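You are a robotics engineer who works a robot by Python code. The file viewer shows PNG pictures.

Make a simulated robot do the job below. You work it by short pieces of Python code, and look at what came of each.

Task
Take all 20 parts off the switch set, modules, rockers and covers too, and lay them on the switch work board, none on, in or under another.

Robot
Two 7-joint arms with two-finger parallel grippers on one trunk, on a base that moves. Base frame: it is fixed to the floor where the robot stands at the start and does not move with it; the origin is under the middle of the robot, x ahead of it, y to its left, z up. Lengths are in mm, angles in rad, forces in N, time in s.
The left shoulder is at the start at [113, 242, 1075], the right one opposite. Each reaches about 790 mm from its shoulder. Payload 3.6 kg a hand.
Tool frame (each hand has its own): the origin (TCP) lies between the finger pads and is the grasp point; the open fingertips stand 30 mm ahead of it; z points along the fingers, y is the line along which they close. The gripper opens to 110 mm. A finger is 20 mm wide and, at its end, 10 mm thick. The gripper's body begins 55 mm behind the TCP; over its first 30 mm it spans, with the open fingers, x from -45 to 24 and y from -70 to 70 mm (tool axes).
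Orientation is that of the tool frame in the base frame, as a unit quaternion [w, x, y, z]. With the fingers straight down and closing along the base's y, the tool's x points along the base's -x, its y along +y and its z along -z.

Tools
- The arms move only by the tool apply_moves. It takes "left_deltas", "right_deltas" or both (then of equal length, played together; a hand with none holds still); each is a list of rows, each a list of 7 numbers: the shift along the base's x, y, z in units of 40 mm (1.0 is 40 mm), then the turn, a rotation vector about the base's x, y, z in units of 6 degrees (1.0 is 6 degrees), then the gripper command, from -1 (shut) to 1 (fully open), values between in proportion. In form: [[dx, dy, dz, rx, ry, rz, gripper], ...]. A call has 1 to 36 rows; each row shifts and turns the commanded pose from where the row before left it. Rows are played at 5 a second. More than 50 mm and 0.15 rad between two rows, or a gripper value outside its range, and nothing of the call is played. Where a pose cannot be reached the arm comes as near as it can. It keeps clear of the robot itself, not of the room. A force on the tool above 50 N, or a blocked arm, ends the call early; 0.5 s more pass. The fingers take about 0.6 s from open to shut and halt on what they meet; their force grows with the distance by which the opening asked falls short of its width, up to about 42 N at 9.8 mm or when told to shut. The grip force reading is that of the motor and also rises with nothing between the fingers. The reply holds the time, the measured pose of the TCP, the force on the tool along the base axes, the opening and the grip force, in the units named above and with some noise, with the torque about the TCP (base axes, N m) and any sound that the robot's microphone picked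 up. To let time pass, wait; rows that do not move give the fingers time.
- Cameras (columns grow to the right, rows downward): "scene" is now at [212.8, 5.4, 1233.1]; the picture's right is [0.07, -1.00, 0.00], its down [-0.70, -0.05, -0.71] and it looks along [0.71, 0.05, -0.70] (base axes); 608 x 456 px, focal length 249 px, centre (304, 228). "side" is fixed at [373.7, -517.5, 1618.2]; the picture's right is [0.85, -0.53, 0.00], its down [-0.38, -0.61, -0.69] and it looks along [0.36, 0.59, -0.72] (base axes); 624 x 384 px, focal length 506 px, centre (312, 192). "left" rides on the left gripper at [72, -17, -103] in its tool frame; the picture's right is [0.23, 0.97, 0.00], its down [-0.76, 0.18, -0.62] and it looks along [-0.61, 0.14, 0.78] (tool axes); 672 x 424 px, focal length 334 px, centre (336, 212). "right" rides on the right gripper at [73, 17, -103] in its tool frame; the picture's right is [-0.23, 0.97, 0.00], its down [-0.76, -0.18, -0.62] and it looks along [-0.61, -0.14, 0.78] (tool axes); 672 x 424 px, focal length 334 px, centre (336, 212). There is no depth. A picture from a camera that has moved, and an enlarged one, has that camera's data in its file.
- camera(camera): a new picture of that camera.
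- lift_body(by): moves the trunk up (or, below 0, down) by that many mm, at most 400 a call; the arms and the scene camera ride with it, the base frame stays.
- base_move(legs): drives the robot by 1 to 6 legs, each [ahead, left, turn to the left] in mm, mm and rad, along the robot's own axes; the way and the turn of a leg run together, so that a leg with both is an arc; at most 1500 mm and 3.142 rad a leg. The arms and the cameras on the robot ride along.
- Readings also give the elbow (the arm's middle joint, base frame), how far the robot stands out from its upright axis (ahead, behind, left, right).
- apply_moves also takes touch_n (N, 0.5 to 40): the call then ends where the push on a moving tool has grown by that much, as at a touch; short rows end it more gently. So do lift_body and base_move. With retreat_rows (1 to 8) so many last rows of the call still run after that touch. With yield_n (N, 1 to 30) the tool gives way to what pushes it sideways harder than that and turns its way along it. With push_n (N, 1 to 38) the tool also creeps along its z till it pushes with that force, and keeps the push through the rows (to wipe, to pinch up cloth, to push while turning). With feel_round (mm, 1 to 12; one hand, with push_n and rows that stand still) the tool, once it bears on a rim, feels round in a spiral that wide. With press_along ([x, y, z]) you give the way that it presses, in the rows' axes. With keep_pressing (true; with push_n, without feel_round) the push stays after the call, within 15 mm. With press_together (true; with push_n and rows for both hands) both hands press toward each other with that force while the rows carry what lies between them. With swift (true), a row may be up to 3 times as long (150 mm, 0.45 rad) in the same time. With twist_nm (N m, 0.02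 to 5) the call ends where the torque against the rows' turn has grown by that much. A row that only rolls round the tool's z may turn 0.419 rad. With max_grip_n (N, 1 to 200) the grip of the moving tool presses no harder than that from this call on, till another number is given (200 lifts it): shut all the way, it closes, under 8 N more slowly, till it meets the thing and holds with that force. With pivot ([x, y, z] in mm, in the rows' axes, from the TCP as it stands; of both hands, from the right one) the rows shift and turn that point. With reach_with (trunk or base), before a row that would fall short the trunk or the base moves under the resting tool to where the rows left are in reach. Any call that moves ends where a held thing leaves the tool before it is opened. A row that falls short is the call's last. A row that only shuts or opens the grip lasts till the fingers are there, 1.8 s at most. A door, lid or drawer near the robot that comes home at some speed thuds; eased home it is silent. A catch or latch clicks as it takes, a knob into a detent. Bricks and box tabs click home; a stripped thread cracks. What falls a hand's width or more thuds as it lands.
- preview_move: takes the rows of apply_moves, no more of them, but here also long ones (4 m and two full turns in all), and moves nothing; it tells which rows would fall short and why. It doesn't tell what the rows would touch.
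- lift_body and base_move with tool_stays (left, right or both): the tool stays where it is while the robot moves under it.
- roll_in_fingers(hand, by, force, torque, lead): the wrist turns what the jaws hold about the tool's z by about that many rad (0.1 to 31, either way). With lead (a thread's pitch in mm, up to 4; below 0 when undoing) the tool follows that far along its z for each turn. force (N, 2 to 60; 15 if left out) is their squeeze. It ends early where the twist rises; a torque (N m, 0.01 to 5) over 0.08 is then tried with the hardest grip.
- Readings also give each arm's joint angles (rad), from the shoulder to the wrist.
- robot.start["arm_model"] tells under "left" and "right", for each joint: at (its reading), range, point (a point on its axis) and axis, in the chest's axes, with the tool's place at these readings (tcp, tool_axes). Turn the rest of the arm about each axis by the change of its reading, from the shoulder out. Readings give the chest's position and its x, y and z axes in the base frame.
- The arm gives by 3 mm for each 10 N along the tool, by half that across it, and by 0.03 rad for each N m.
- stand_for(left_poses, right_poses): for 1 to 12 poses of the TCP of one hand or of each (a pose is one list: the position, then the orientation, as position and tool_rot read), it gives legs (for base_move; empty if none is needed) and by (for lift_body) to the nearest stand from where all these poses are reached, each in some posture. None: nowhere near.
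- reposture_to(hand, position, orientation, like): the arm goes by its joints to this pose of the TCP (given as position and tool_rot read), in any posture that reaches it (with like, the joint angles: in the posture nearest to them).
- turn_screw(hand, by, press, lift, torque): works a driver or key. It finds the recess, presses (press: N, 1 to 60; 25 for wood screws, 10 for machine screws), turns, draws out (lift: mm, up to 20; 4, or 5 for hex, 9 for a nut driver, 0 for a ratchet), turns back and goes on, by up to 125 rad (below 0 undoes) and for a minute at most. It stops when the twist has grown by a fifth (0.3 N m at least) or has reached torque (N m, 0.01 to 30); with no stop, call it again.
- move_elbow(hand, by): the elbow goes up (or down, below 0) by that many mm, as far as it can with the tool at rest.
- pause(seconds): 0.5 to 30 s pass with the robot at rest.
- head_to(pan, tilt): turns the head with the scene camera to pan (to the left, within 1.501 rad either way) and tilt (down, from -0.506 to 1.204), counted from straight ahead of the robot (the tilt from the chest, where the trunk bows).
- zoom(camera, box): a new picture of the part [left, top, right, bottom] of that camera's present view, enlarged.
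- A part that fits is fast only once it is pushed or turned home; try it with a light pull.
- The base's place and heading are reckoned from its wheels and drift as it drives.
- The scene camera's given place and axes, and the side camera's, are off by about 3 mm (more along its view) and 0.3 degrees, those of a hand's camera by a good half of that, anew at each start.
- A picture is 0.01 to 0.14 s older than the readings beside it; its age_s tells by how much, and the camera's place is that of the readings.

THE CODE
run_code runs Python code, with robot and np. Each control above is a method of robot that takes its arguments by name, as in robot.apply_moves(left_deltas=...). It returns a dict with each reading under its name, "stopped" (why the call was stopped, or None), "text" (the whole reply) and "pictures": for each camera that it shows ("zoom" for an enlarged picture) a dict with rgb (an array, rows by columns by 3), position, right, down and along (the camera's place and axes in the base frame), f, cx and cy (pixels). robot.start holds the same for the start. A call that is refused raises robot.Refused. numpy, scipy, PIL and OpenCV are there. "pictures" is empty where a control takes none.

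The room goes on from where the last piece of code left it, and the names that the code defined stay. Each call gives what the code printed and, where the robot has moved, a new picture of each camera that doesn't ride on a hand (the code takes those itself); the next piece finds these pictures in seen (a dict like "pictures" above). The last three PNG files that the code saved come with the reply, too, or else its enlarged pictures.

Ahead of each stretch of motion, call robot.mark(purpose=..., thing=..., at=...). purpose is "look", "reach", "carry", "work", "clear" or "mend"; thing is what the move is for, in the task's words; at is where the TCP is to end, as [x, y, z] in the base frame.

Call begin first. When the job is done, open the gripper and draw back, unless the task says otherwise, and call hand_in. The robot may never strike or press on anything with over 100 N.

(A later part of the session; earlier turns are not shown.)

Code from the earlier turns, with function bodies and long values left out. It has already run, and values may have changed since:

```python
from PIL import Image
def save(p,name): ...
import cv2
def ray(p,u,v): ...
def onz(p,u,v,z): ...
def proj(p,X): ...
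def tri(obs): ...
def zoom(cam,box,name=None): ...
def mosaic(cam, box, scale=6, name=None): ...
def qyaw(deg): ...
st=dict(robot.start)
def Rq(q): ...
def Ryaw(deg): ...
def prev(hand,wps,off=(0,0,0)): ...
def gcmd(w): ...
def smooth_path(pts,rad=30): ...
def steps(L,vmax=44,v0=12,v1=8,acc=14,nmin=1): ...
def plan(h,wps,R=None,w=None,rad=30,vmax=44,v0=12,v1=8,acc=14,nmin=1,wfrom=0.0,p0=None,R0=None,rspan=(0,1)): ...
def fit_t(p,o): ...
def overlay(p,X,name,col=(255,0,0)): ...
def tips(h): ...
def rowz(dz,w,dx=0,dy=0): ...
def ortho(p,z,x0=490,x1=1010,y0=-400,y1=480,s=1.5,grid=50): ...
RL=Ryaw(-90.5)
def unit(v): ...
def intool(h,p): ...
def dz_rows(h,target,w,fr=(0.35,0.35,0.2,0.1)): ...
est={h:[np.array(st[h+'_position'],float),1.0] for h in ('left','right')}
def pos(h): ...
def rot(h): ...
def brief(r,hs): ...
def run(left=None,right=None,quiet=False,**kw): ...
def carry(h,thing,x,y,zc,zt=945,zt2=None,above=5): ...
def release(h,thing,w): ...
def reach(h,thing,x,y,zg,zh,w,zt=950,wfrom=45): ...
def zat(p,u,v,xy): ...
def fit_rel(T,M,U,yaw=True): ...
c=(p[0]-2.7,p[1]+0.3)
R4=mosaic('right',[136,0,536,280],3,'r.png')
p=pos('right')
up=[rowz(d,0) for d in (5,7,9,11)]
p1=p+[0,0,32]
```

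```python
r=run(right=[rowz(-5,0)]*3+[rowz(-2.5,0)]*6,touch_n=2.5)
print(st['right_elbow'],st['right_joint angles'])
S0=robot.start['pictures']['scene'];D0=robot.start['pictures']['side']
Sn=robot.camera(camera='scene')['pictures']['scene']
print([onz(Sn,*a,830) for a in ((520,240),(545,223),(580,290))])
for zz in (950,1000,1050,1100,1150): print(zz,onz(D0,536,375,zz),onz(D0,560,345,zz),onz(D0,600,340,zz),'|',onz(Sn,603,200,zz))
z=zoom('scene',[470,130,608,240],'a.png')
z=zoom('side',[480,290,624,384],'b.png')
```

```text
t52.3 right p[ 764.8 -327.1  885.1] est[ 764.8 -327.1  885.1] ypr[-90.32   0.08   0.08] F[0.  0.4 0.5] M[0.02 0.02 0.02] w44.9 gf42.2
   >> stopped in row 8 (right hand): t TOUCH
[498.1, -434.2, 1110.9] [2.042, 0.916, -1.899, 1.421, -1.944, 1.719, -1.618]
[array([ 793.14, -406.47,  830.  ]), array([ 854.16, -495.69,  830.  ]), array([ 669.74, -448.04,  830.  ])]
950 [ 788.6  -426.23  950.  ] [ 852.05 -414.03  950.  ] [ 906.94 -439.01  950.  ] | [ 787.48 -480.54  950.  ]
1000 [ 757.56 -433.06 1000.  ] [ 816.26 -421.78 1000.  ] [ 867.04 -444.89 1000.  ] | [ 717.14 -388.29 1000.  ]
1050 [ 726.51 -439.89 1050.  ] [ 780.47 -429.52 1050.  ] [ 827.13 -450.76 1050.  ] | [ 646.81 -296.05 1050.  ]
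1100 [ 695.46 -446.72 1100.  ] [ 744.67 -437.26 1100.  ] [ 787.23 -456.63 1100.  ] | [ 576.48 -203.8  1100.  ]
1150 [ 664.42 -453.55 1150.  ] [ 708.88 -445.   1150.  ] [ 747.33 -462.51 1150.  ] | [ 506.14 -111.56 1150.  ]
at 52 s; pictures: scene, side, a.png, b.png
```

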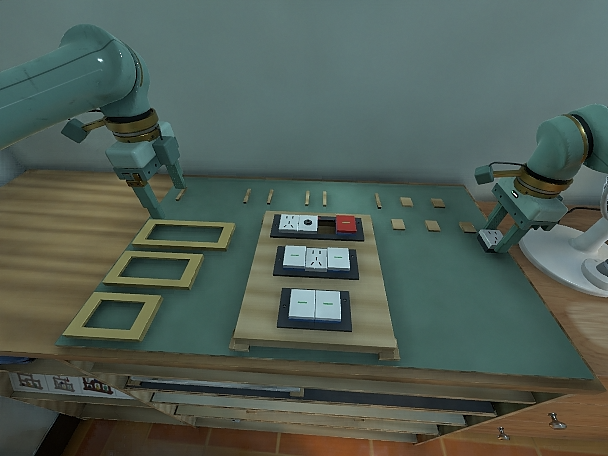

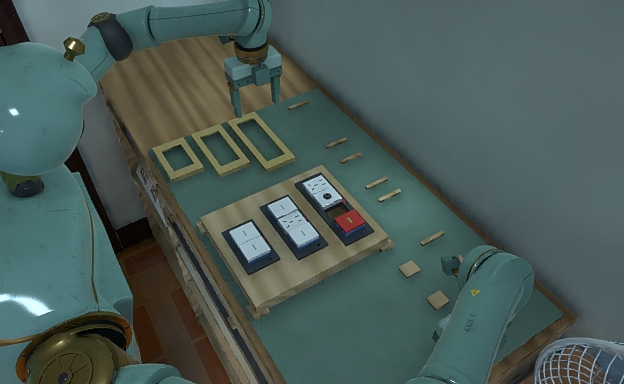

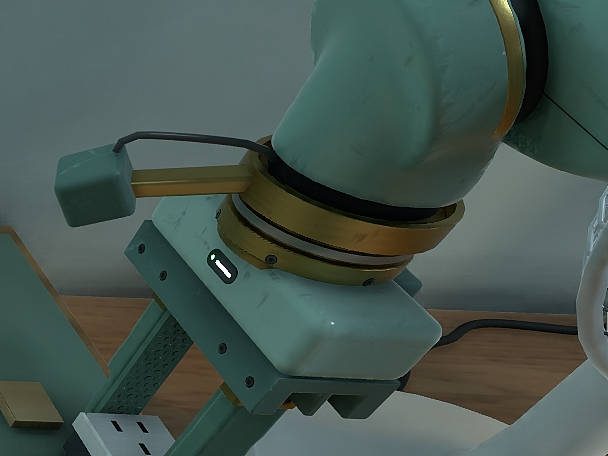

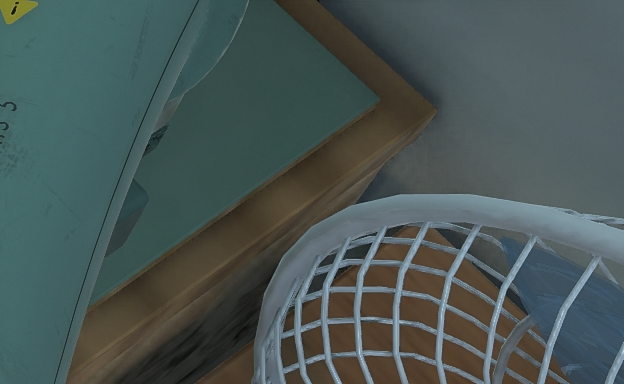

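```python
ZF=902.8
XR={'A':579.6,'B':672.7,'C':765.8}
def slot(n): 
    k={'A':2,'B':3,'C':4}[n[0]];i=int(n[1]);return XR[n[0]],40+((k+1)/2-i)*40
log={}
def guarded_down(h,z,w,touch=2.5):
    d=pos(h)[2]-z
    f=steps(d,5,5,2,0.8)
    return run(**{h:[rowz(-d*x,w) for x in np.diff(np.r_[0,f])]},touch_n=touch)
def take_module(h,n,xy=None,zt=950):
    x,y=xy or slot(n)
    r=reach(h,'module',x,y,904,921,54,zt=zt,wfrom=25); assert not r['stopped']
    log[n]=robot.camera(camera=h)['pictures'][h]
    r=guarded_down(h,898,54)
    assert r['stopped'] and abs(r[h+'_position'][2]-ZF)<3.5,'height'
    r=run(**{h:[rowz(0.7,0),rowz(0,0)]}); assert 43<r[h+'_grip_width']<47
    robot.mark(purpose='work',thing='module',at=[x,y,912])
    r=run(**{h:[rowz(2,0),rowz(3,0),rowz(4,0)]},touch_n=16)
    assert not r['stopped'] and 43<r[h+'_grip_width']<47 and abs(r[h+'_wrist_force'][2])<4
def lay_module(h,x,y,zc=885):
    robot.mark(purpose='carry',thing='module',at=[x,y,zc])
    p=pos(h);up=[rowz(d,0) for d in (6,9,12)]
    r=run(**{h:up+plan(h,[(p[0],p[1],965),(x,y,950),(x,y,zc+7)],R=RL,p0=p+[0,0,27],v0=18,rad=28,v1=5)})
    assert not r['stopped'] and 43<r[h+'_grip_width']<47
    r=run(**{h:[rowz(-3,0)]+[rowz(-2.5,0)]*5},touch_n=2.5)
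    assert r['stopped'] and abs(r[h+'_position'][2]-zc)<4
release('right','module',52)
for n,(x,y) in (('C2',(765,-275)),('C1',(765,-223)),('B2',(765,-171))):
    print('---',n)
    take_module('right',n); lay_module('right',x,y)
    release('right','module',52)
Image.fromarray(np.hstack([log[n]['rgb'][:300,136:536] for n in ('C2','C1','B2')]).astype(np.uint8)).save('a.png')
```

```text
--- C2
t56.1 right p[764.6  61.6 920.3] est[765.34  60.61 920.73] ypr[-90.32   0.24   0.08] F[0.1 0.2 0.3] M[-0.01 -0.02 -0.02] w54.6 gf0.0
t57.9 right p[765.8  60.  901.7] est[765.8  60.  901.7] ypr[-90.32   0.24   0.08] F[-0.2 -0.1  1. ] M[ 0.   -0.01  0.  ] w54.6 gf0.1
   >> stopped in row 6 (right hand): t TOUCH
t58.6 right p[766.3  60.1 901.9] est[766.06  60.05 902.14] ypr[-90.65  -0.     0.16] F[-2.  -2.5  0.1] M[-0.01  0.06  0.01] w44.6 gf41.9
   >> heard: pop
t59.6 right p[766.8  61.5 912.4] est[766.35  60.61 911.62] ypr[-90.65  -0.32  -0.  ] F[-0.2 -2.5 -0.3] M[-0.11 -0.03  0.05] w44.6 gf42.3
t63.0 right p[ 763.8 -276.8  894.5] est[ 764.82 -275.27  892.38] ypr[-90.57   0.08   0.24] F[-0.9  0.4 -0.5] M[0.02 0.02 0.  ] w44.6 gf42.3
t64.5 right p[ 765.3 -275.   885.8] est[ 765.3 -275.   885.8] ypr[-90.57   0.08   0.24] F[0.7 0.2 0.3] M[-0.02  0.02  0.  ] w44.6 gf41.9
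   >> stopped in row 5 (right hand): t TOUCH
--- C1
t68.0 right p[765.3  98.1 918.7] est[765.72  99.72 920.65] ypr[-90.57   0.16   0.16] F[-0.5  0.4 -0.1] M[-0.01  0.01  0.  ] w54.7 gf0.1
t69.5 right p[765.8  99.1 903. ] est[765.8  99.1 903. ] ypr[-90.57   0.16   0.16] F[ 0.1  0.1 -0.4] M[-0.02 -0.03  0.01] w54.7 gf0.0
   >> stopped in row 5 (right hand): t TOUCH
t70.5 right p[765.8  99.3 903.3] est[765.8   99.2  903.49] ypr[-90.65   0.32   0.16] F[-2.3 -1.2 -0.5] M[-0.05  0.02  0.01] w45.0 gf42.0
t71.6 right p[766.4  98.7 912.7] est[766.03  99.01 912.57] ypr[-90.65   0.16   0.16] F[-0.5 -0.6 -0.4] M[-0.02 -0.02 -0.01] w45.0 gf41.7
   >> heard: pop
t75.0 right p[ 765.4 -223.6  889.1] est[ 765.13 -223.2   891.05] ypr[-90.49  -0.16  -0.16] F[ 0.  -0.4 -1.6] M[ 0.01 -0.01 -0.01] w45.0 gf41.5
t76.4 right p[ 764.9 -221.9  885.5] est[ 764.9 -221.9  885.5] ypr[-90.49   0.    -0.16] F[-0.6  1.6 -1.3] M[ 0.03 -0.04  0.01] w45.0 gf42.1
   >> stopped in row 4 (right hand): t TOUCH
--- B2
t79.9 right p[673.3  40.6 922.4] est[672.93  40.23 921.54] ypr[-90.65   0.08  -0.24] F[-0.7  0.5  0.4] M[ 0.01 -0.01  0.02] w54.9 gf0.1
t81.7 right p[672.8  41.2 902.5] est[672.8  41.2 902.5] ypr[-90.65   0.    -0.16] F[0.4 0.6 0. ] M[-0.03 -0.01  0.04] w54.9 gf0.0
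   >> stopped in row 7 (right hand): t TOUCH
t82.4 right p[673.2  41.2 902.3] est[673.01  41.2  902.73] ypr[-90.49   0.    -0.  ] F[ 0.7  1.8 -0.7] M[ 0.02 -0.01  0.  ] w44.7 gf42.2
t83.4 right p[673.8  39.6 912.4] est[673.31  40.59 911.99] ypr[-90.65   0.    -0.  ] F[ 1.6 -0.2 -0.9] M[-0.03 -0.06 -0.01] w44.7 gf41.5
   >> heard: pop
t86.3 right p[ 763.1 -171.5  894. ] est[ 764.38 -171.16  892.65] ypr[-90.49   0.    -0.  ] F[0.8 0.2 0.5] M[-0.02  0.02  0.  ] w44.7 gf42.7
t87.8 right p[ 764.1 -170.9  885.3] est[ 764.1 -170.9  885.3] ypr[-90.49   0.    -0.  ] F[ 0.5 -0.7  0.1] M[ 0.01 -0.03 -0.01] w44.7 gf41.8
   >> stopped in row 5 (right hand): t TOUCH
at 88 s; pictures: scene, side, a.png
```

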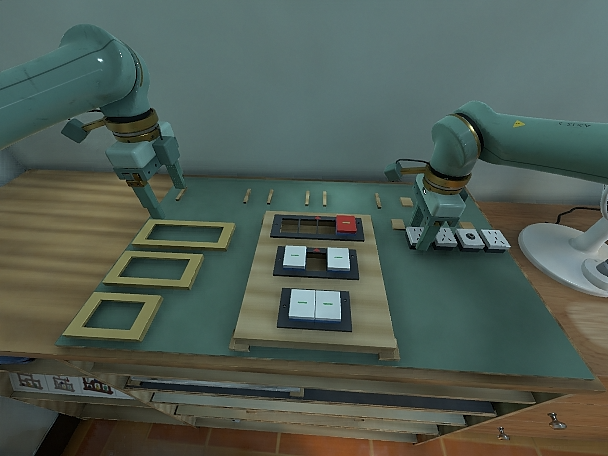

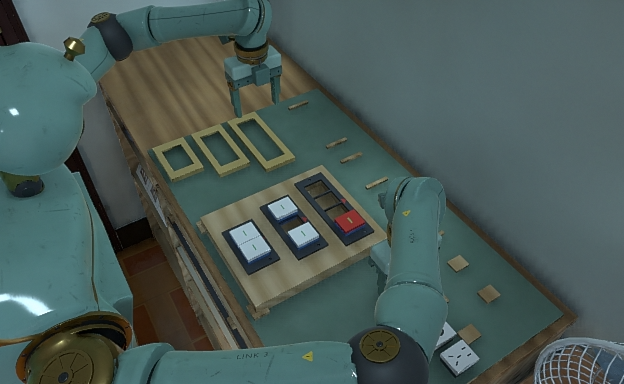

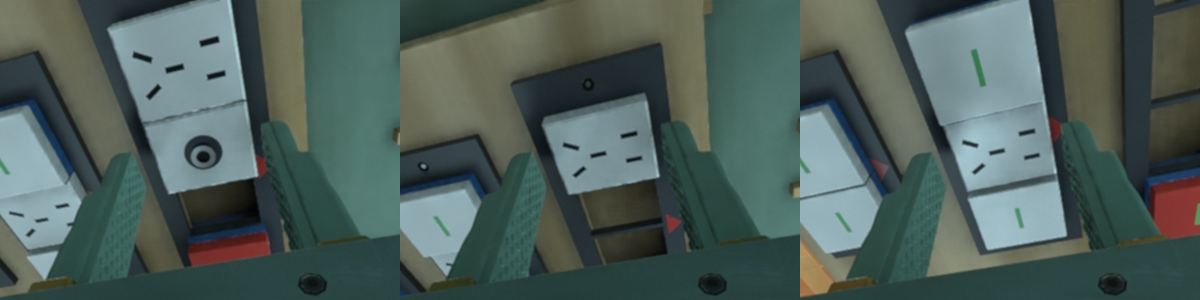

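```python
ZR=911.3
XR={'A':579.9,'B':672.9,'C':765.6}
def to_rocker(h,n,xy=None,zt=950):
    x,y=xy or slot(n)
    r=reach(h,'rocker',x,y,ZR,923,54,zt=zt,wfrom=25); assert not r['stopped']
    log['r'+n]=robot.camera(camera=h)['pictures'][h]
    m=np.array(r[h+'_position']);est[h]=[0.85*m+0.15*pos(h),0.9]
    r=run(**{h:dz_rows(h,(x,y,ZR),54,fr=(0.5,0.35,0.15))})
    return r
to_rocker('right','C4')
R6=mosaic('right',[136,0,536,280],3,'r.png')
z=zoom('scene',[295,190,395,265],'a.png')
```

```text
t90.4 right p[764.2 -19.9 921.6] est[765.06 -19.96 922.46] ypr[-90.4   0.   -0. ] F[-0.4 -0.9 -0.6] M[-0.03  0.   -0.03] w54.8 gf0.0
t91.3 right p[766.9 -20.8 911.1] est[766.25 -20.4  911.2 ] ypr[-90.49   0.08   0.08] F[1.2 0.2 0.6] M[ 0.02 -0.02  0.01] w54.8 gf0.0
at 91 s; pictures: scene, side, r.png, a.png
```

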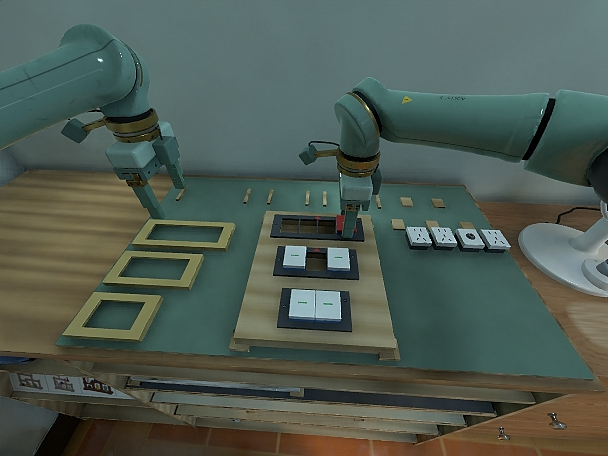

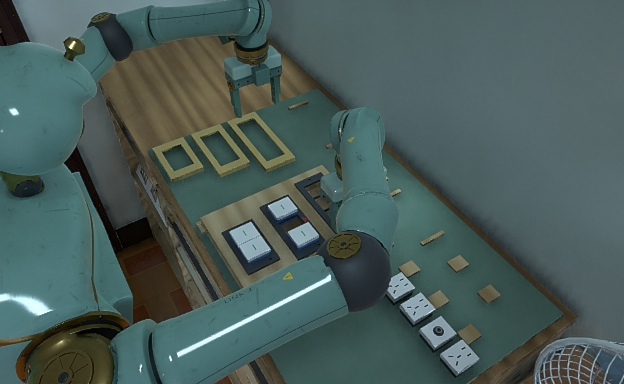

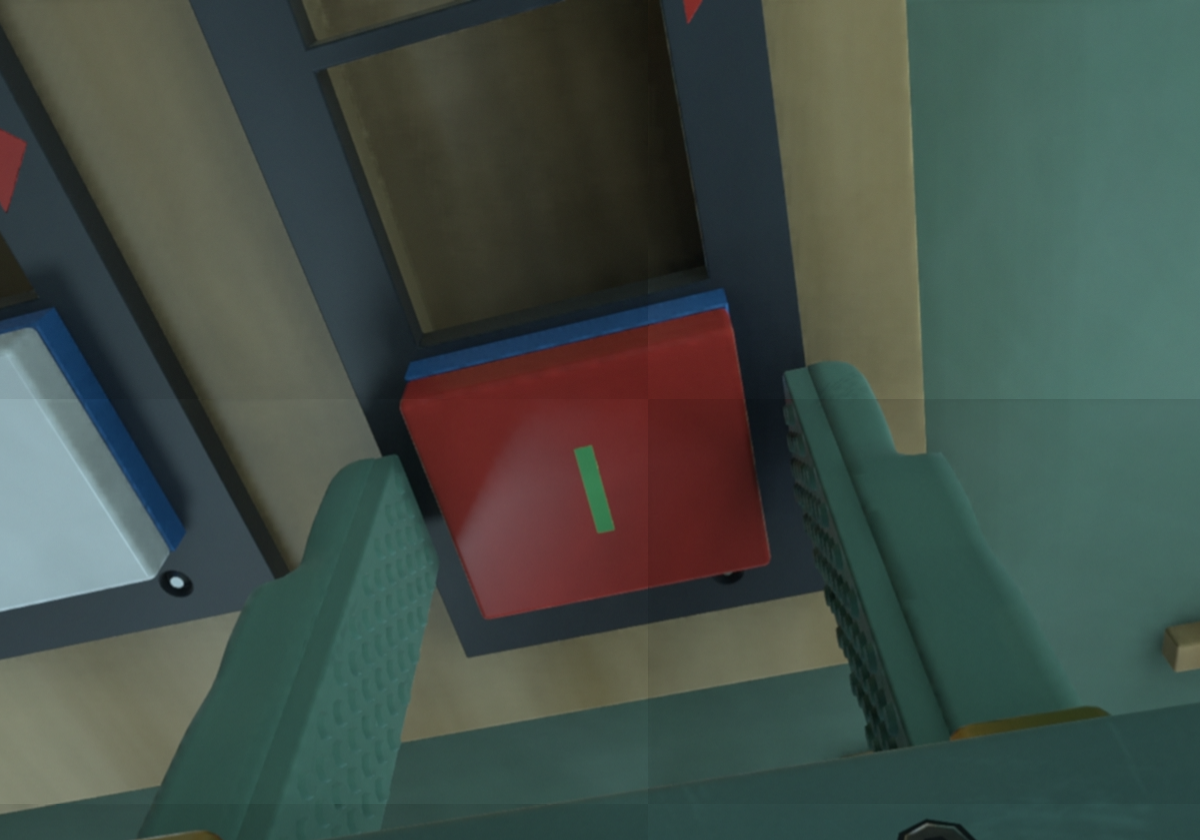

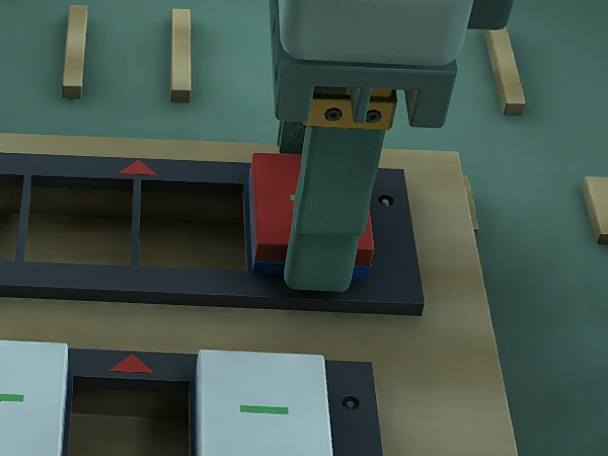

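```python
def depth_from(p,e1,e2,w=67):
    T=intool('right',p);W=np.mean([onz(T,*a,30)[1] for a in e2])-np.mean([onz(T,*a,30)[1] for a in e1]);return 133*w/W-103
d4=depth_from(R4,[(181,0),(372,457)],[(785,0),(822,361)]);d6=depth_from(R6,[(189,0),(382,457)],[(762,0),(805,366)]);print(d4,d6,d6-d4)
corr=float(np.clip(8.8-(d6-d4),-1,1.5))*0.6;print(corr)
r=run(right=[rowz(corr,50,-0.4),rowz(0,0)])
p=pos('right');robot.mark(purpose='work',thing='rocker',at=[float(p[0]),float(p[1]),918])
r=run(right=[rowz(1.5,0),rowz(2,0),rowz(2.5,0)],touch_n=16)
z=zoom('scene',[295,190,395,265],'a.png')
R7=mosaic('right',[136,0,536,280],3,'r.png')
```

```text
31.372099269078205 39.11039430424398 7.738295035165777
0.6370229789005343
t92.7 right p[767.8 -20.2 913. ] est[766.58 -20.32 912.27] ypr[-90.4   0.   -0. ] F[-0.7 -0.5  1.3] M[-0.01  0.03  0.03] w45.4 gf42.3
   >> heard: pop
t93.7 right p[766.1 -20.  917. ] est[766.43 -20.22 917.86] ypr[-90.4   -0.08   0.08] F[-0.3 -0.2 -1. ] M[-0.01  0.    0.01] w45.4 gf42.4
at 94 s; pictures: scene, side, a.png, r.png
```

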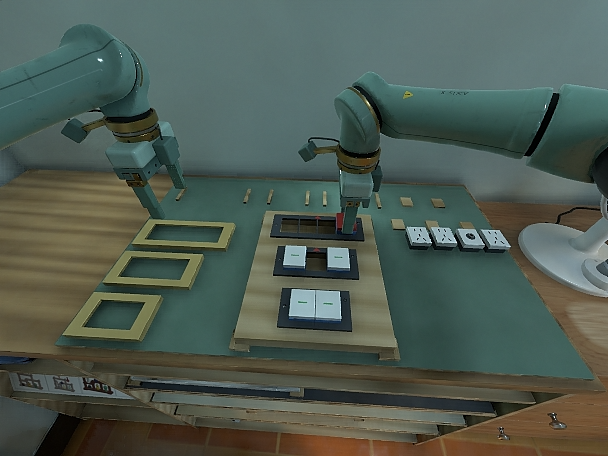

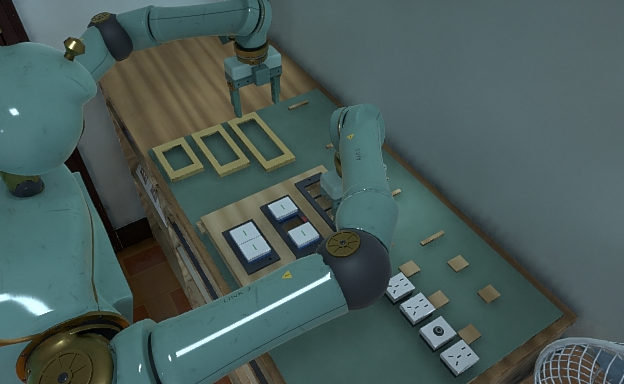

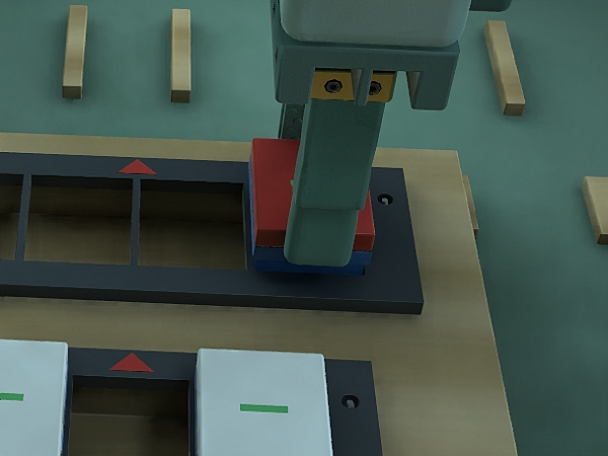

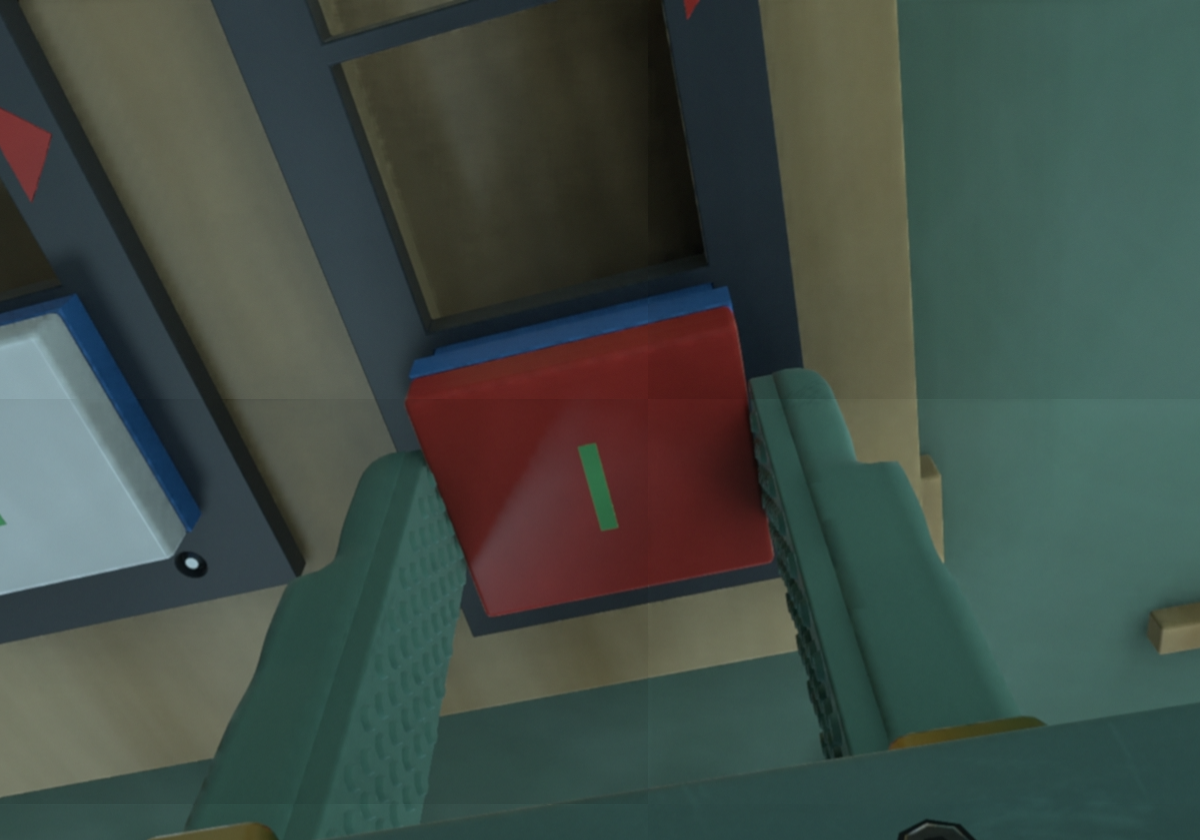

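```python
p=pos('right');robot.mark(purpose='mend',thing='module',at=[float(p[0]),float(p[1]),911.5])
r=run(right=[rowz(-2.5,0),rowz(-2,0)]+[rowz(-1.2,0)]*5,touch_n=12)
z=zoom('scene',[295,190,395,265],'a.png')
```

```text
t95.3 right p[767.1 -19.6 910.7] est[766.53 -20.13 907.86] ypr[-90.4   0.   -0. ] F[-1.  -1.6  8.4] M[-0.02  0.12  0.02] w45.4 gf41.5
   >> heard: snap
at 95 s; pictures: scene, side, a.png
```

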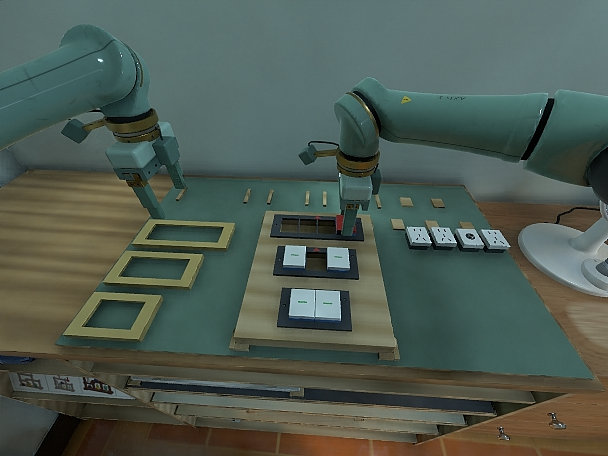

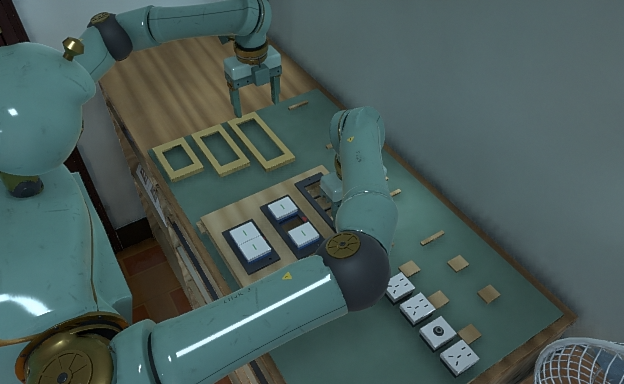

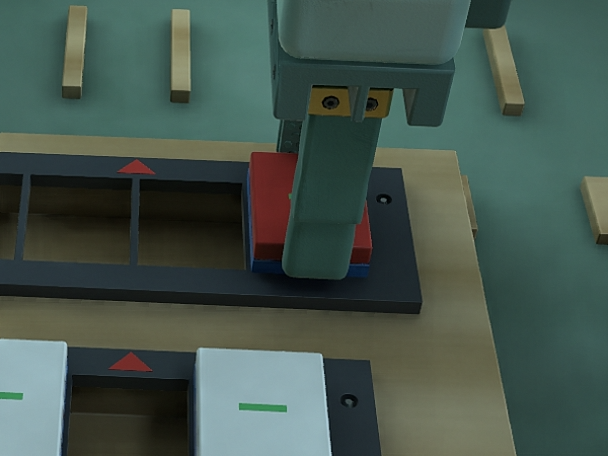

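```python
p=pos('right');robot.mark(purpose='work',thing='rocker',at=[float(p[0]),float(p[1]),917])
r=run(right=[rowz(1.7,0),rowz(1.5,0),rowz(1,0),rowz(0.7,0),rowz(0.6,0)])
for i in range(3):
    if 'pop' in r['text']: break
    r=run(right=[rowz(0.6,0)]*3)
z=zoom('scene',[295,190,395,265],'a.png')
R7=mosaic('right',[136,0,536,280],3,'r.png')
```

```text
t96.6 right p[766.2 -20.  912.9] est[766.42 -20.09 913.22] ypr[-90.4   -0.08   0.08] F[-0.5 -0.7 -0.6] M[ 0.02  0.02 -0.02] w45.4 gf41.2
   >> heard: pop
at 97 s; pictures: scene, side, a.png, r.png
```

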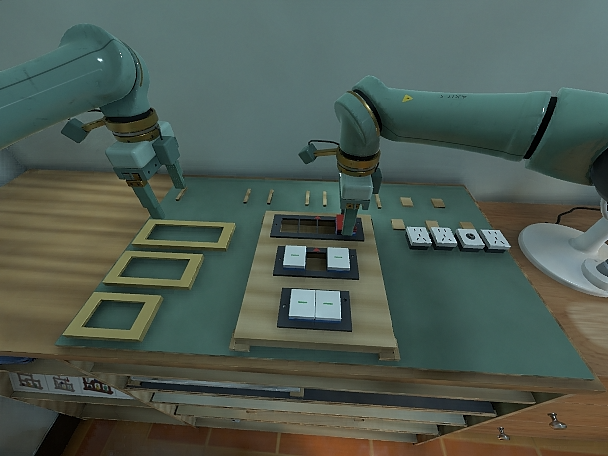

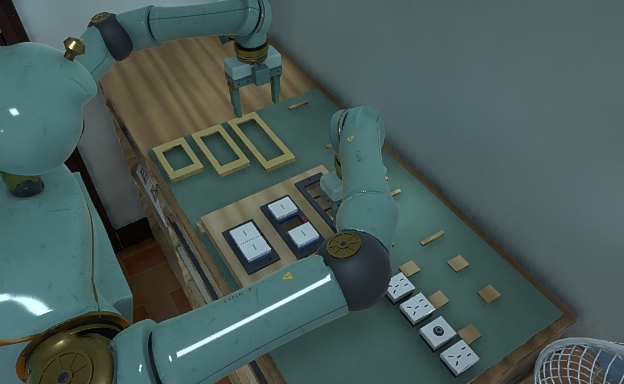

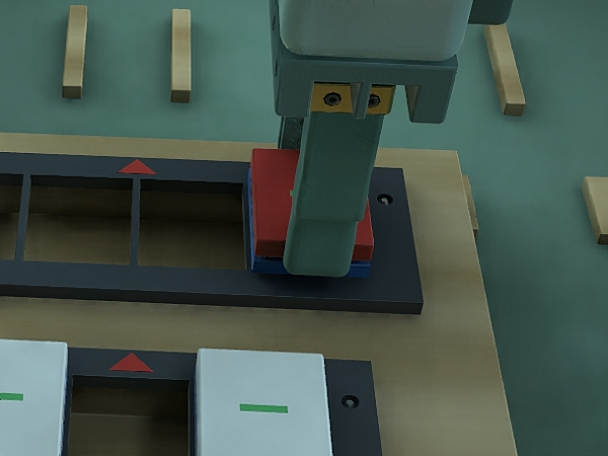

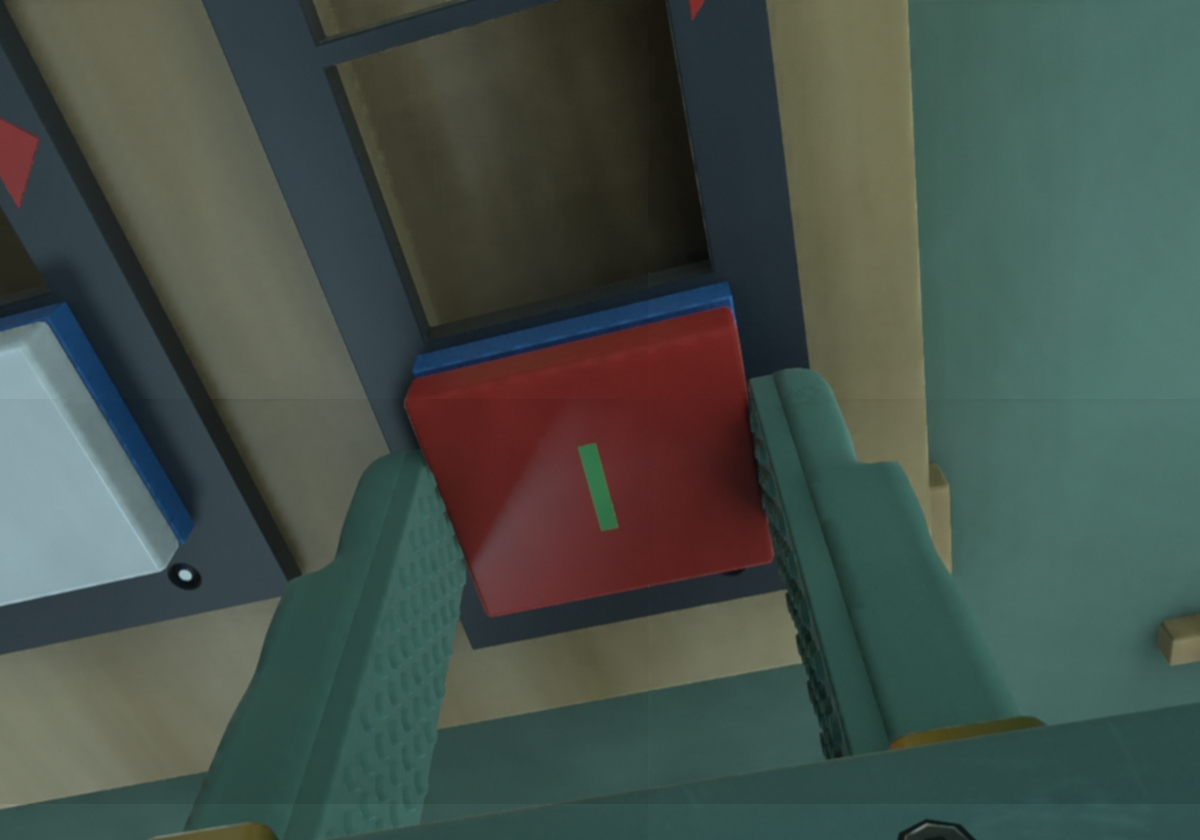

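```python
def lay_rocker(h,x,y,zc=871):
    robot.mark(purpose='carry',thing='rocker',at=[x,y,zc])
    p=pos(h);up=[rowz(d,0) for d in (3,6)]
    r=run(**{h:up+plan(h,[(p[0],p[1],950),(x,y,935),(x,y,zc+8)],R=RL,p0=p+[0,0,9],v0=11,rad=28,v1=5)})
    assert not r['stopped'] and 43<r[h+'_grip_width']<48
    r=run(**{h:[rowz(-3,0)]+[rowz(-2.5,0)]*5},touch_n=2.5)
    assert r['stopped'] and abs(r[h+'_position'][2]-zc)<4
lay_rocker('right',635,-324)
z=zoom('scene',[295,190,395,265],'a.png')
z=zoom('scene',[470,250,580,335],'b.png')
save(robot.camera(camera='right')['pictures']['right'],'r.png')
```

```text
t99.9 right p[ 635.8 -323.2  877.9] est[ 635.23 -323.77  878.68] ypr[-90.4   0.   -0. ] F[-0.8  0.3 -0.5] M[0.   0.01 0.01] w45.4 gf41.7
t101.3 right p[ 634.3 -322.9  871.4] est[ 634.3 -322.9  871.4] ypr[-90.4   -0.08   0.08] F[0.7 0.4 0.9] M[ 0.   -0.02 -0.03] w45.4 gf41.9
   >> stopped in row 5 (right hand): t TOUCH
at 101 s; pictures: scene, side, a.png, b.png, r.png
```

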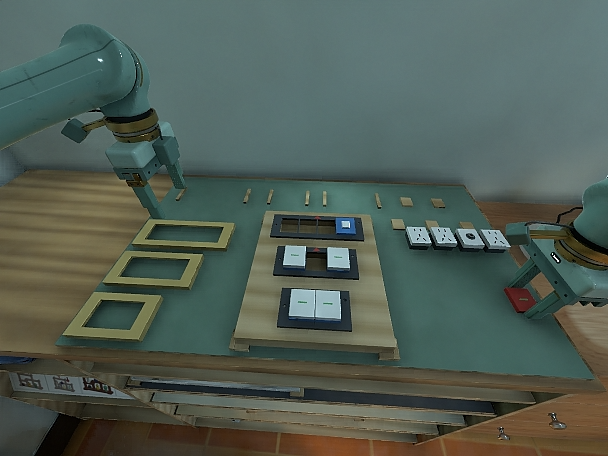

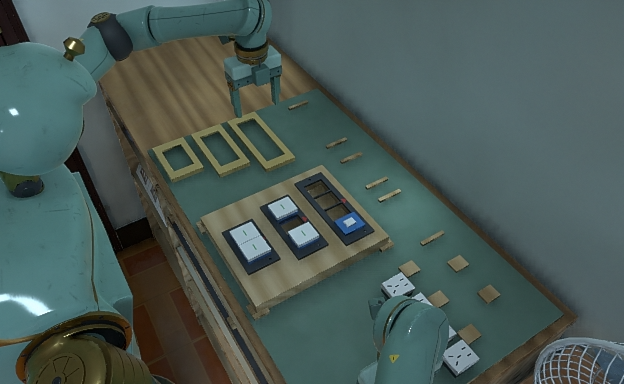

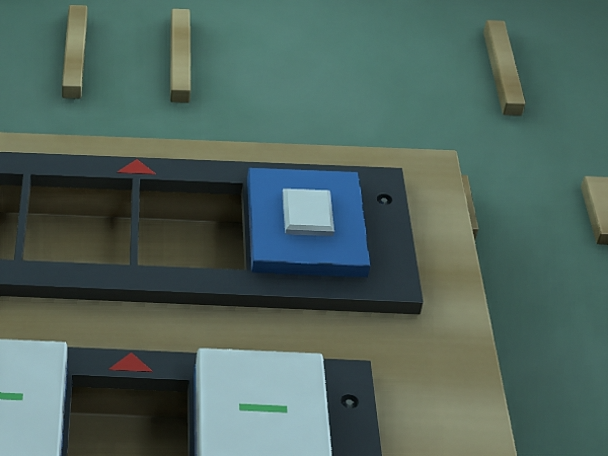

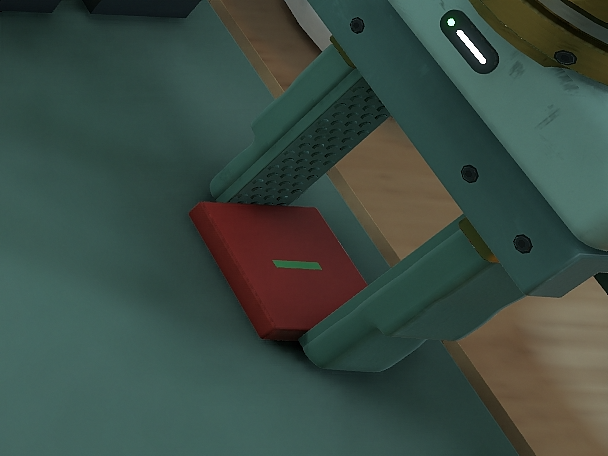

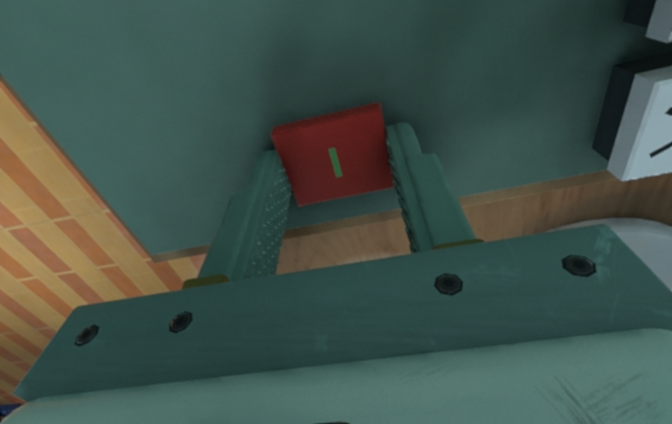

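```python
def green_marks(p):
    im=np.asarray(p['rgb']).astype(np.float32);R_,G_,B_=im[...,0],im[...,1],im[...,2]
    m=((G_>1.35*R_)&(G_>1.28*B_)&(G_>60)).astype(np.uint8)
    n,lab,stt,cen=cv2.connectedComponentsWithStats(m)
    return [(cen[i]+0.5,stt[i,4]) for i in range(1,n) if stt[i,4]>300]
def mark_tool(p,depth):
    T=intool('right',p);c=[(onz(T,*u,depth),a) for u,a in green_marks(p)]
    return min(c,key=lambda x:np.hypot(x[0][0],x[0][1]))
REF,a=mark_tool(zoom('right',[256,90,416,200]),25.5);print('ref',REF,a,onz(intool('right',R7),598,486,25.5),mark_tool(R6,24.9))
ZR=911.6
def take_rocker(n):
    h='right';x,y=slot(n)
    r=reach(h,'rocker',x,y,ZR,923,53,zt=945,wfrom=25); assert not r['stopped']
    m=np.array(r[h+'_position']);est[h]=[0.85*m+0.15*pos(h),0.9];p=pos(h)
    c,a=mark_tool(zoom('right',[256,90,416,200]),25.5+p[2]-911.5);d=c-REF;print('offset',d[1],c[0],a)
    assert abs(d[1])<4 and abs(c[0])<6
    r=run(right=dz_rows(h,(p[0]+d[1],p[1]+c[0],ZR),50,fr=(0.5,0.35,0.15)) if abs(d[1])<1 else dz_rows(h,(p[0]+d[1],p[1]+c[0],ZR),53,fr=(0.5,0.35,0.15)))
    assert abs(r[h+'_wrist_force'][2])<3 and abs(pos(h)[2]-ZR)<1.2
    r=run(right=[rowz(0,0)],max_grip_n=14); assert 44<r[h+'_grip_width']<48
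    assert 'pop' not in r['text'],'early pop'
    robot.mark(purpose='work',thing='rocker',at=[x,y,916])
    r=run(right=[rowz(0.7,0),rowz(0.8,0),rowz(1,0),rowz(1.5,0)])
    return r
def look_at(X,name,half=45):
    s=robot.camera(camera='scene')['pictures']['scene'];u,v=proj(s,X)[0]
    return zoom('scene',[u-half,v-half*0.75,u+half,v+half*0.75],name)
release('right','rocker',53)
try: take_rocker('B3')
finally:
    look_at([*slot('B3'),875],'a.png'); zoom('right',[236,60,436,230],'r.png')
```

```text
ref [ 0.26 -0.08 25.5 ] 2359 [ 0.4  -0.08 25.5 ] (array([ 0.35, -0.62, 24.9 ]), np.int32(1405))
t104.8 right p[671.7  -0.1 920.9] est[672.44  -0.04 922.19] ypr[-90.4   0.   -0. ] F[0.5 0.3 0.1] M[0.02 0.   0.02] w53.2 gf0.2
offset 2.7104520048052194 -0.5411369506783785 1826
t105.7 right p[675.3  -0.6 910.8] est[674.91  -0.62 911.2 ] ypr[-90.49   0.    -0.  ] F[0.5 0.3 0.5] M[ 0.    0.03 -0.01] w53.2 gf0.1
t106.7 right p[674.5  -0.6 911.6] est[674.76  -0.61 911.35] ypr[-90.32  -0.16  -0.  ] F[-2.  -1.2  1.2] M[-0.01  0.06  0.01] w45.7 gf11.8
   >> heard: pop
Traceback (most recent call last):
  File "code43", line 29, in <module>
    try: take_rocker('B3')
         ~~~~~~~~~~~^^^^^^
  File "code43", line 21, in take_rocker
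    assert 'pop' not in r['text'],'early pop'
           ^^^^^^^^^^^^^^^^^^^^^^
AssertionError: early pop
at 107 s; pictures: scene, side, a.png, r.png
```

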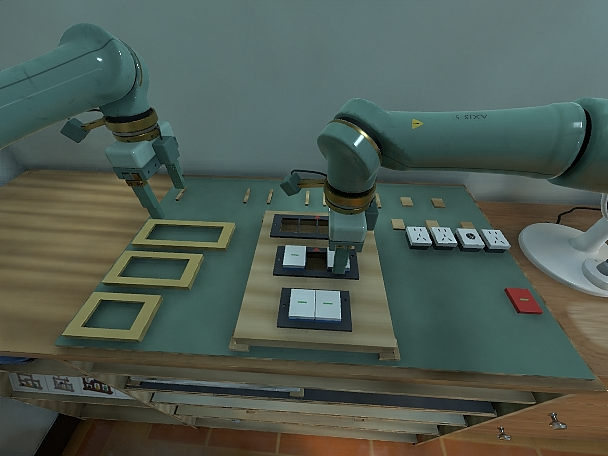

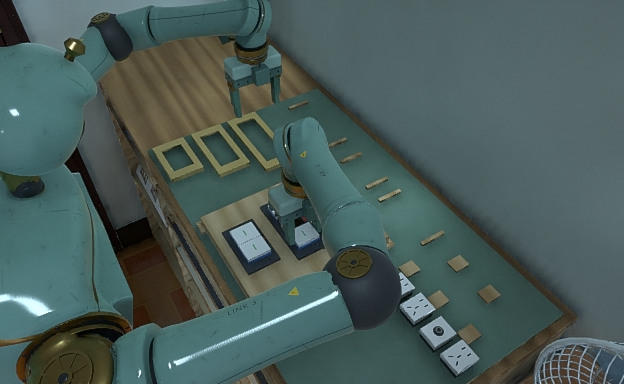

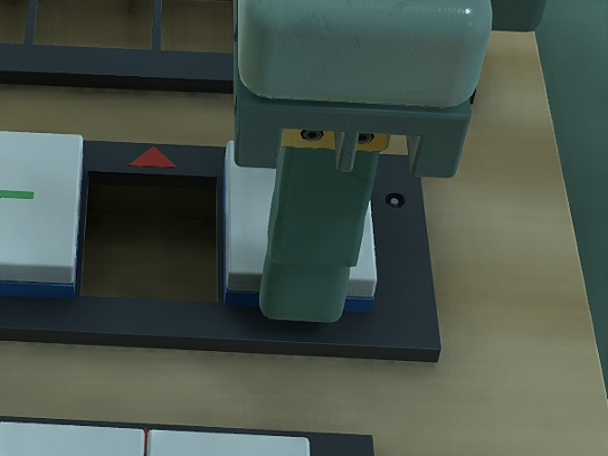

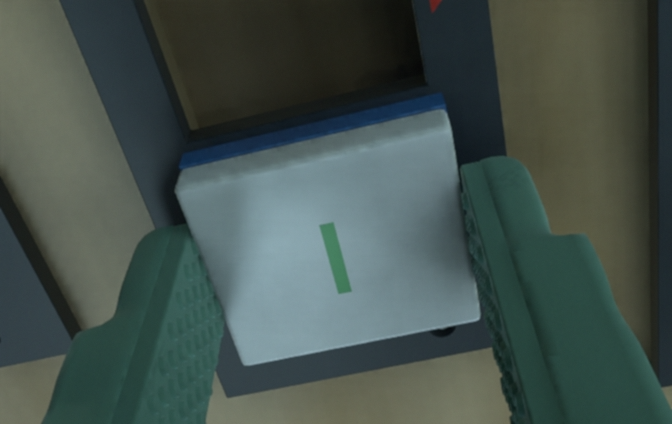

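```python
p=pos('right');robot.mark(purpose='work',thing='rocker',at=[float(p[0]),float(p[1]),915])
print(mark_tool(zoom('right',[256,90,416,200]),25.5))
r=run(right=[rowz(0.8,0,-0.4),rowz(1,0,-0.2),rowz(1.5,0)])
look_at([*slot('B3'),875],'a.png'); z=zoom('right',[236,60,436,230],'r.png')
```

```text
(array([-0.44,  0.01, 25.5 ]), np.int32(1939))
t107.6 right p[675.5  -1.1 915.5] est[674.59  -0.77 914.92] ypr[-90.32   0.08   0.08] F[-0.6 -0.1 -1.6] M[-0.04  0.11  0.03] w45.7 gf11.7
at 108 s; pictures: scene, side, a.png, r.png
```

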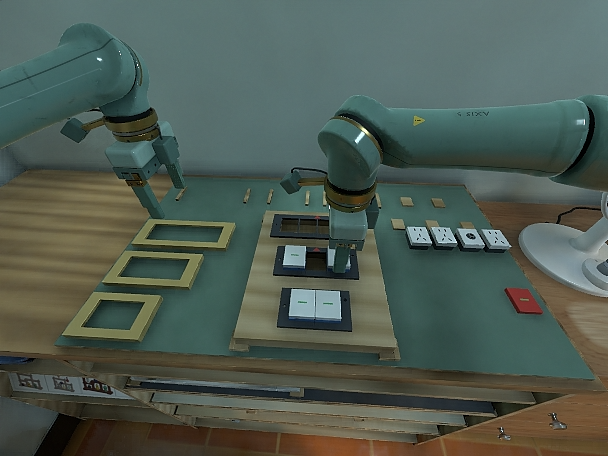

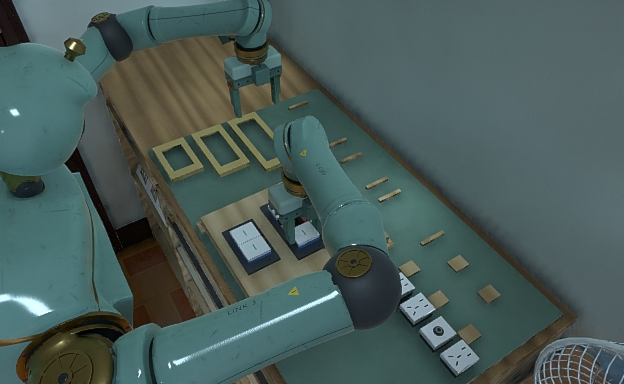

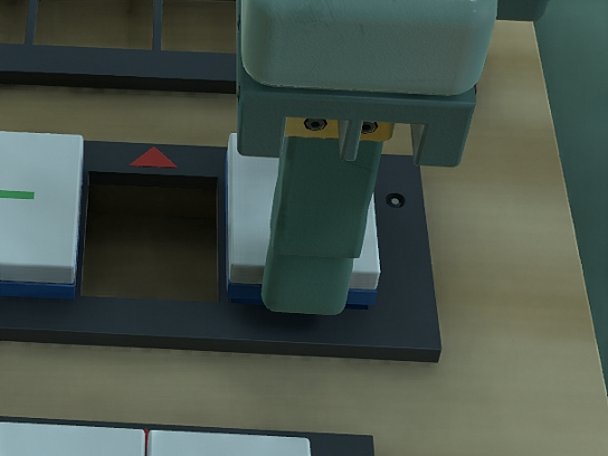

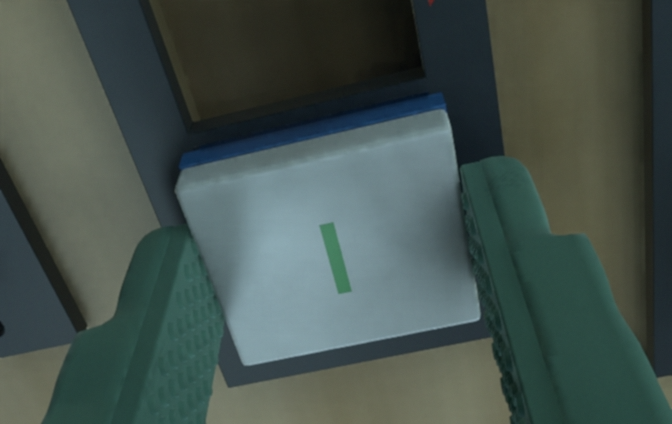

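```python
p=pos('right');robot.mark(purpose='mend',thing='module',at=[float(p[0]),float(p[1]),911])
r=run(right=[rowz(-1.2,0,-0.4),rowz(-1.5,0,-0.4)]+[rowz(-1.2,0)]*4,touch_n=12,max_grip_n=200)
assert 'snap' in r['text']
robot.mark(purpose='work',thing='rocker',at=[float(p[0]),float(p[1]),915])
r=run(right=[rowz(1.7,0),rowz(1.5,0),rowz(1,0),rowz(0.7,0),rowz(0.7,0),rowz(1.2,0)])
look_at([*slot('B3'),875],'a.png'); z=zoom('right',[236,60,436,230],'r.png')
```

```text
t109.1 right p[674.2  -1.1 911.6] est[673.85  -0.82 908.05] ypr[-90.32  -0.24   0.24] F[ 0.4  1.1 10.2] M[ 0.   -0.02  0.  ] w45.3 gf41.6
   >> heard: snap
t110.6 right p[674.9  -1.8 915.4] est[674.18  -1.13 915.02] ypr[-90.49   0.16   0.  ] F[ 1.3 -0.7 -0.6] M[ 0.   -0.01  0.02] w45.3 gf40.8
   >> heard: pop
at 111 s; pictures: scene, side, a.png, r.png
```

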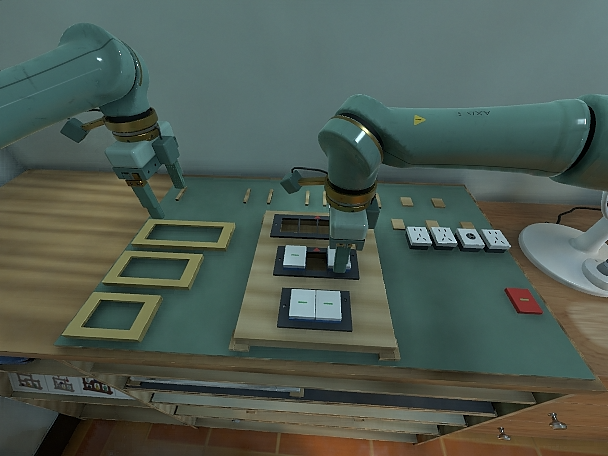

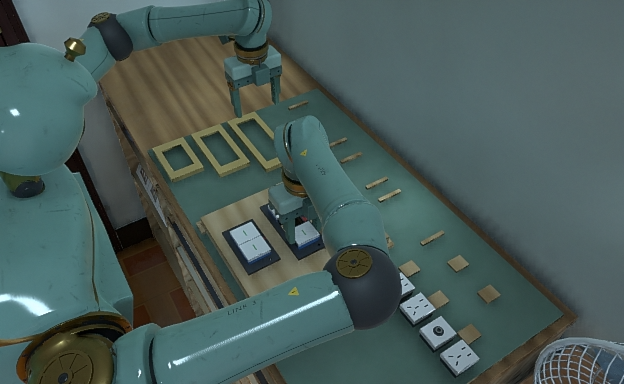

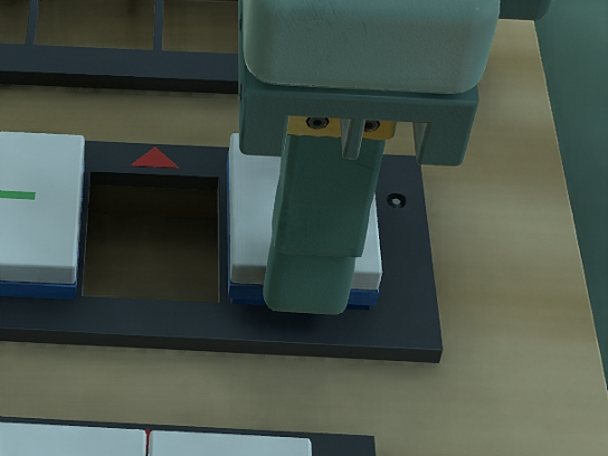

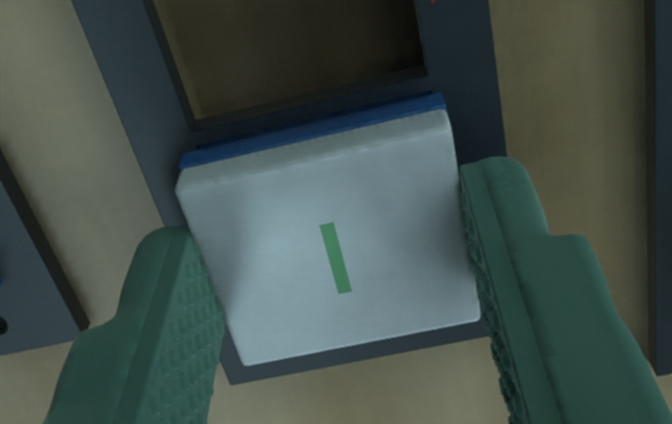

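```python
p=pos('right');robot.mark(purpose='work',thing='rocker',at=[float(p[0]),float(p[1]-2.5),918])
r=run(right=[rowz(1.5,0,0,-0.3),rowz(1.0,0,0,-0.7),rowz(0.5,0,0,-0.7),rowz(0.3,0,0,-0.5)],touch_n=12)
if 'pop' not in r['text'] and abs(r['right_wrist_force'][1])<9:
    r=run(right=[rowz(0.3,0,0,-0.5)]*2,touch_n=8)
look_at([*slot('B3'),875],'a.png'); z=zoom('right',[236,60,436,230],'r.png');z=zoom('side',[255,195,355,260],'b.png')
```

```text
t111.7 right p[675.   -1.  918.1] est[674.42  -2.64 918.26] ypr[-90.32   0.24   0.24] F[-2.   1.7 -0.9] M[0.13 0.09 0.04] w45.3 gf41.2
t112.5 right p[676.5  -1.7 918.8] est[675.01  -3.1  918.84] ypr[-90.33   0.32   0.65] F[-1.3  7.1  0.2] M[0.33 0.09 0.01] w45.3 gf41.1
at 112 s; pictures: scene, side, a.png, r.png, b.png
```

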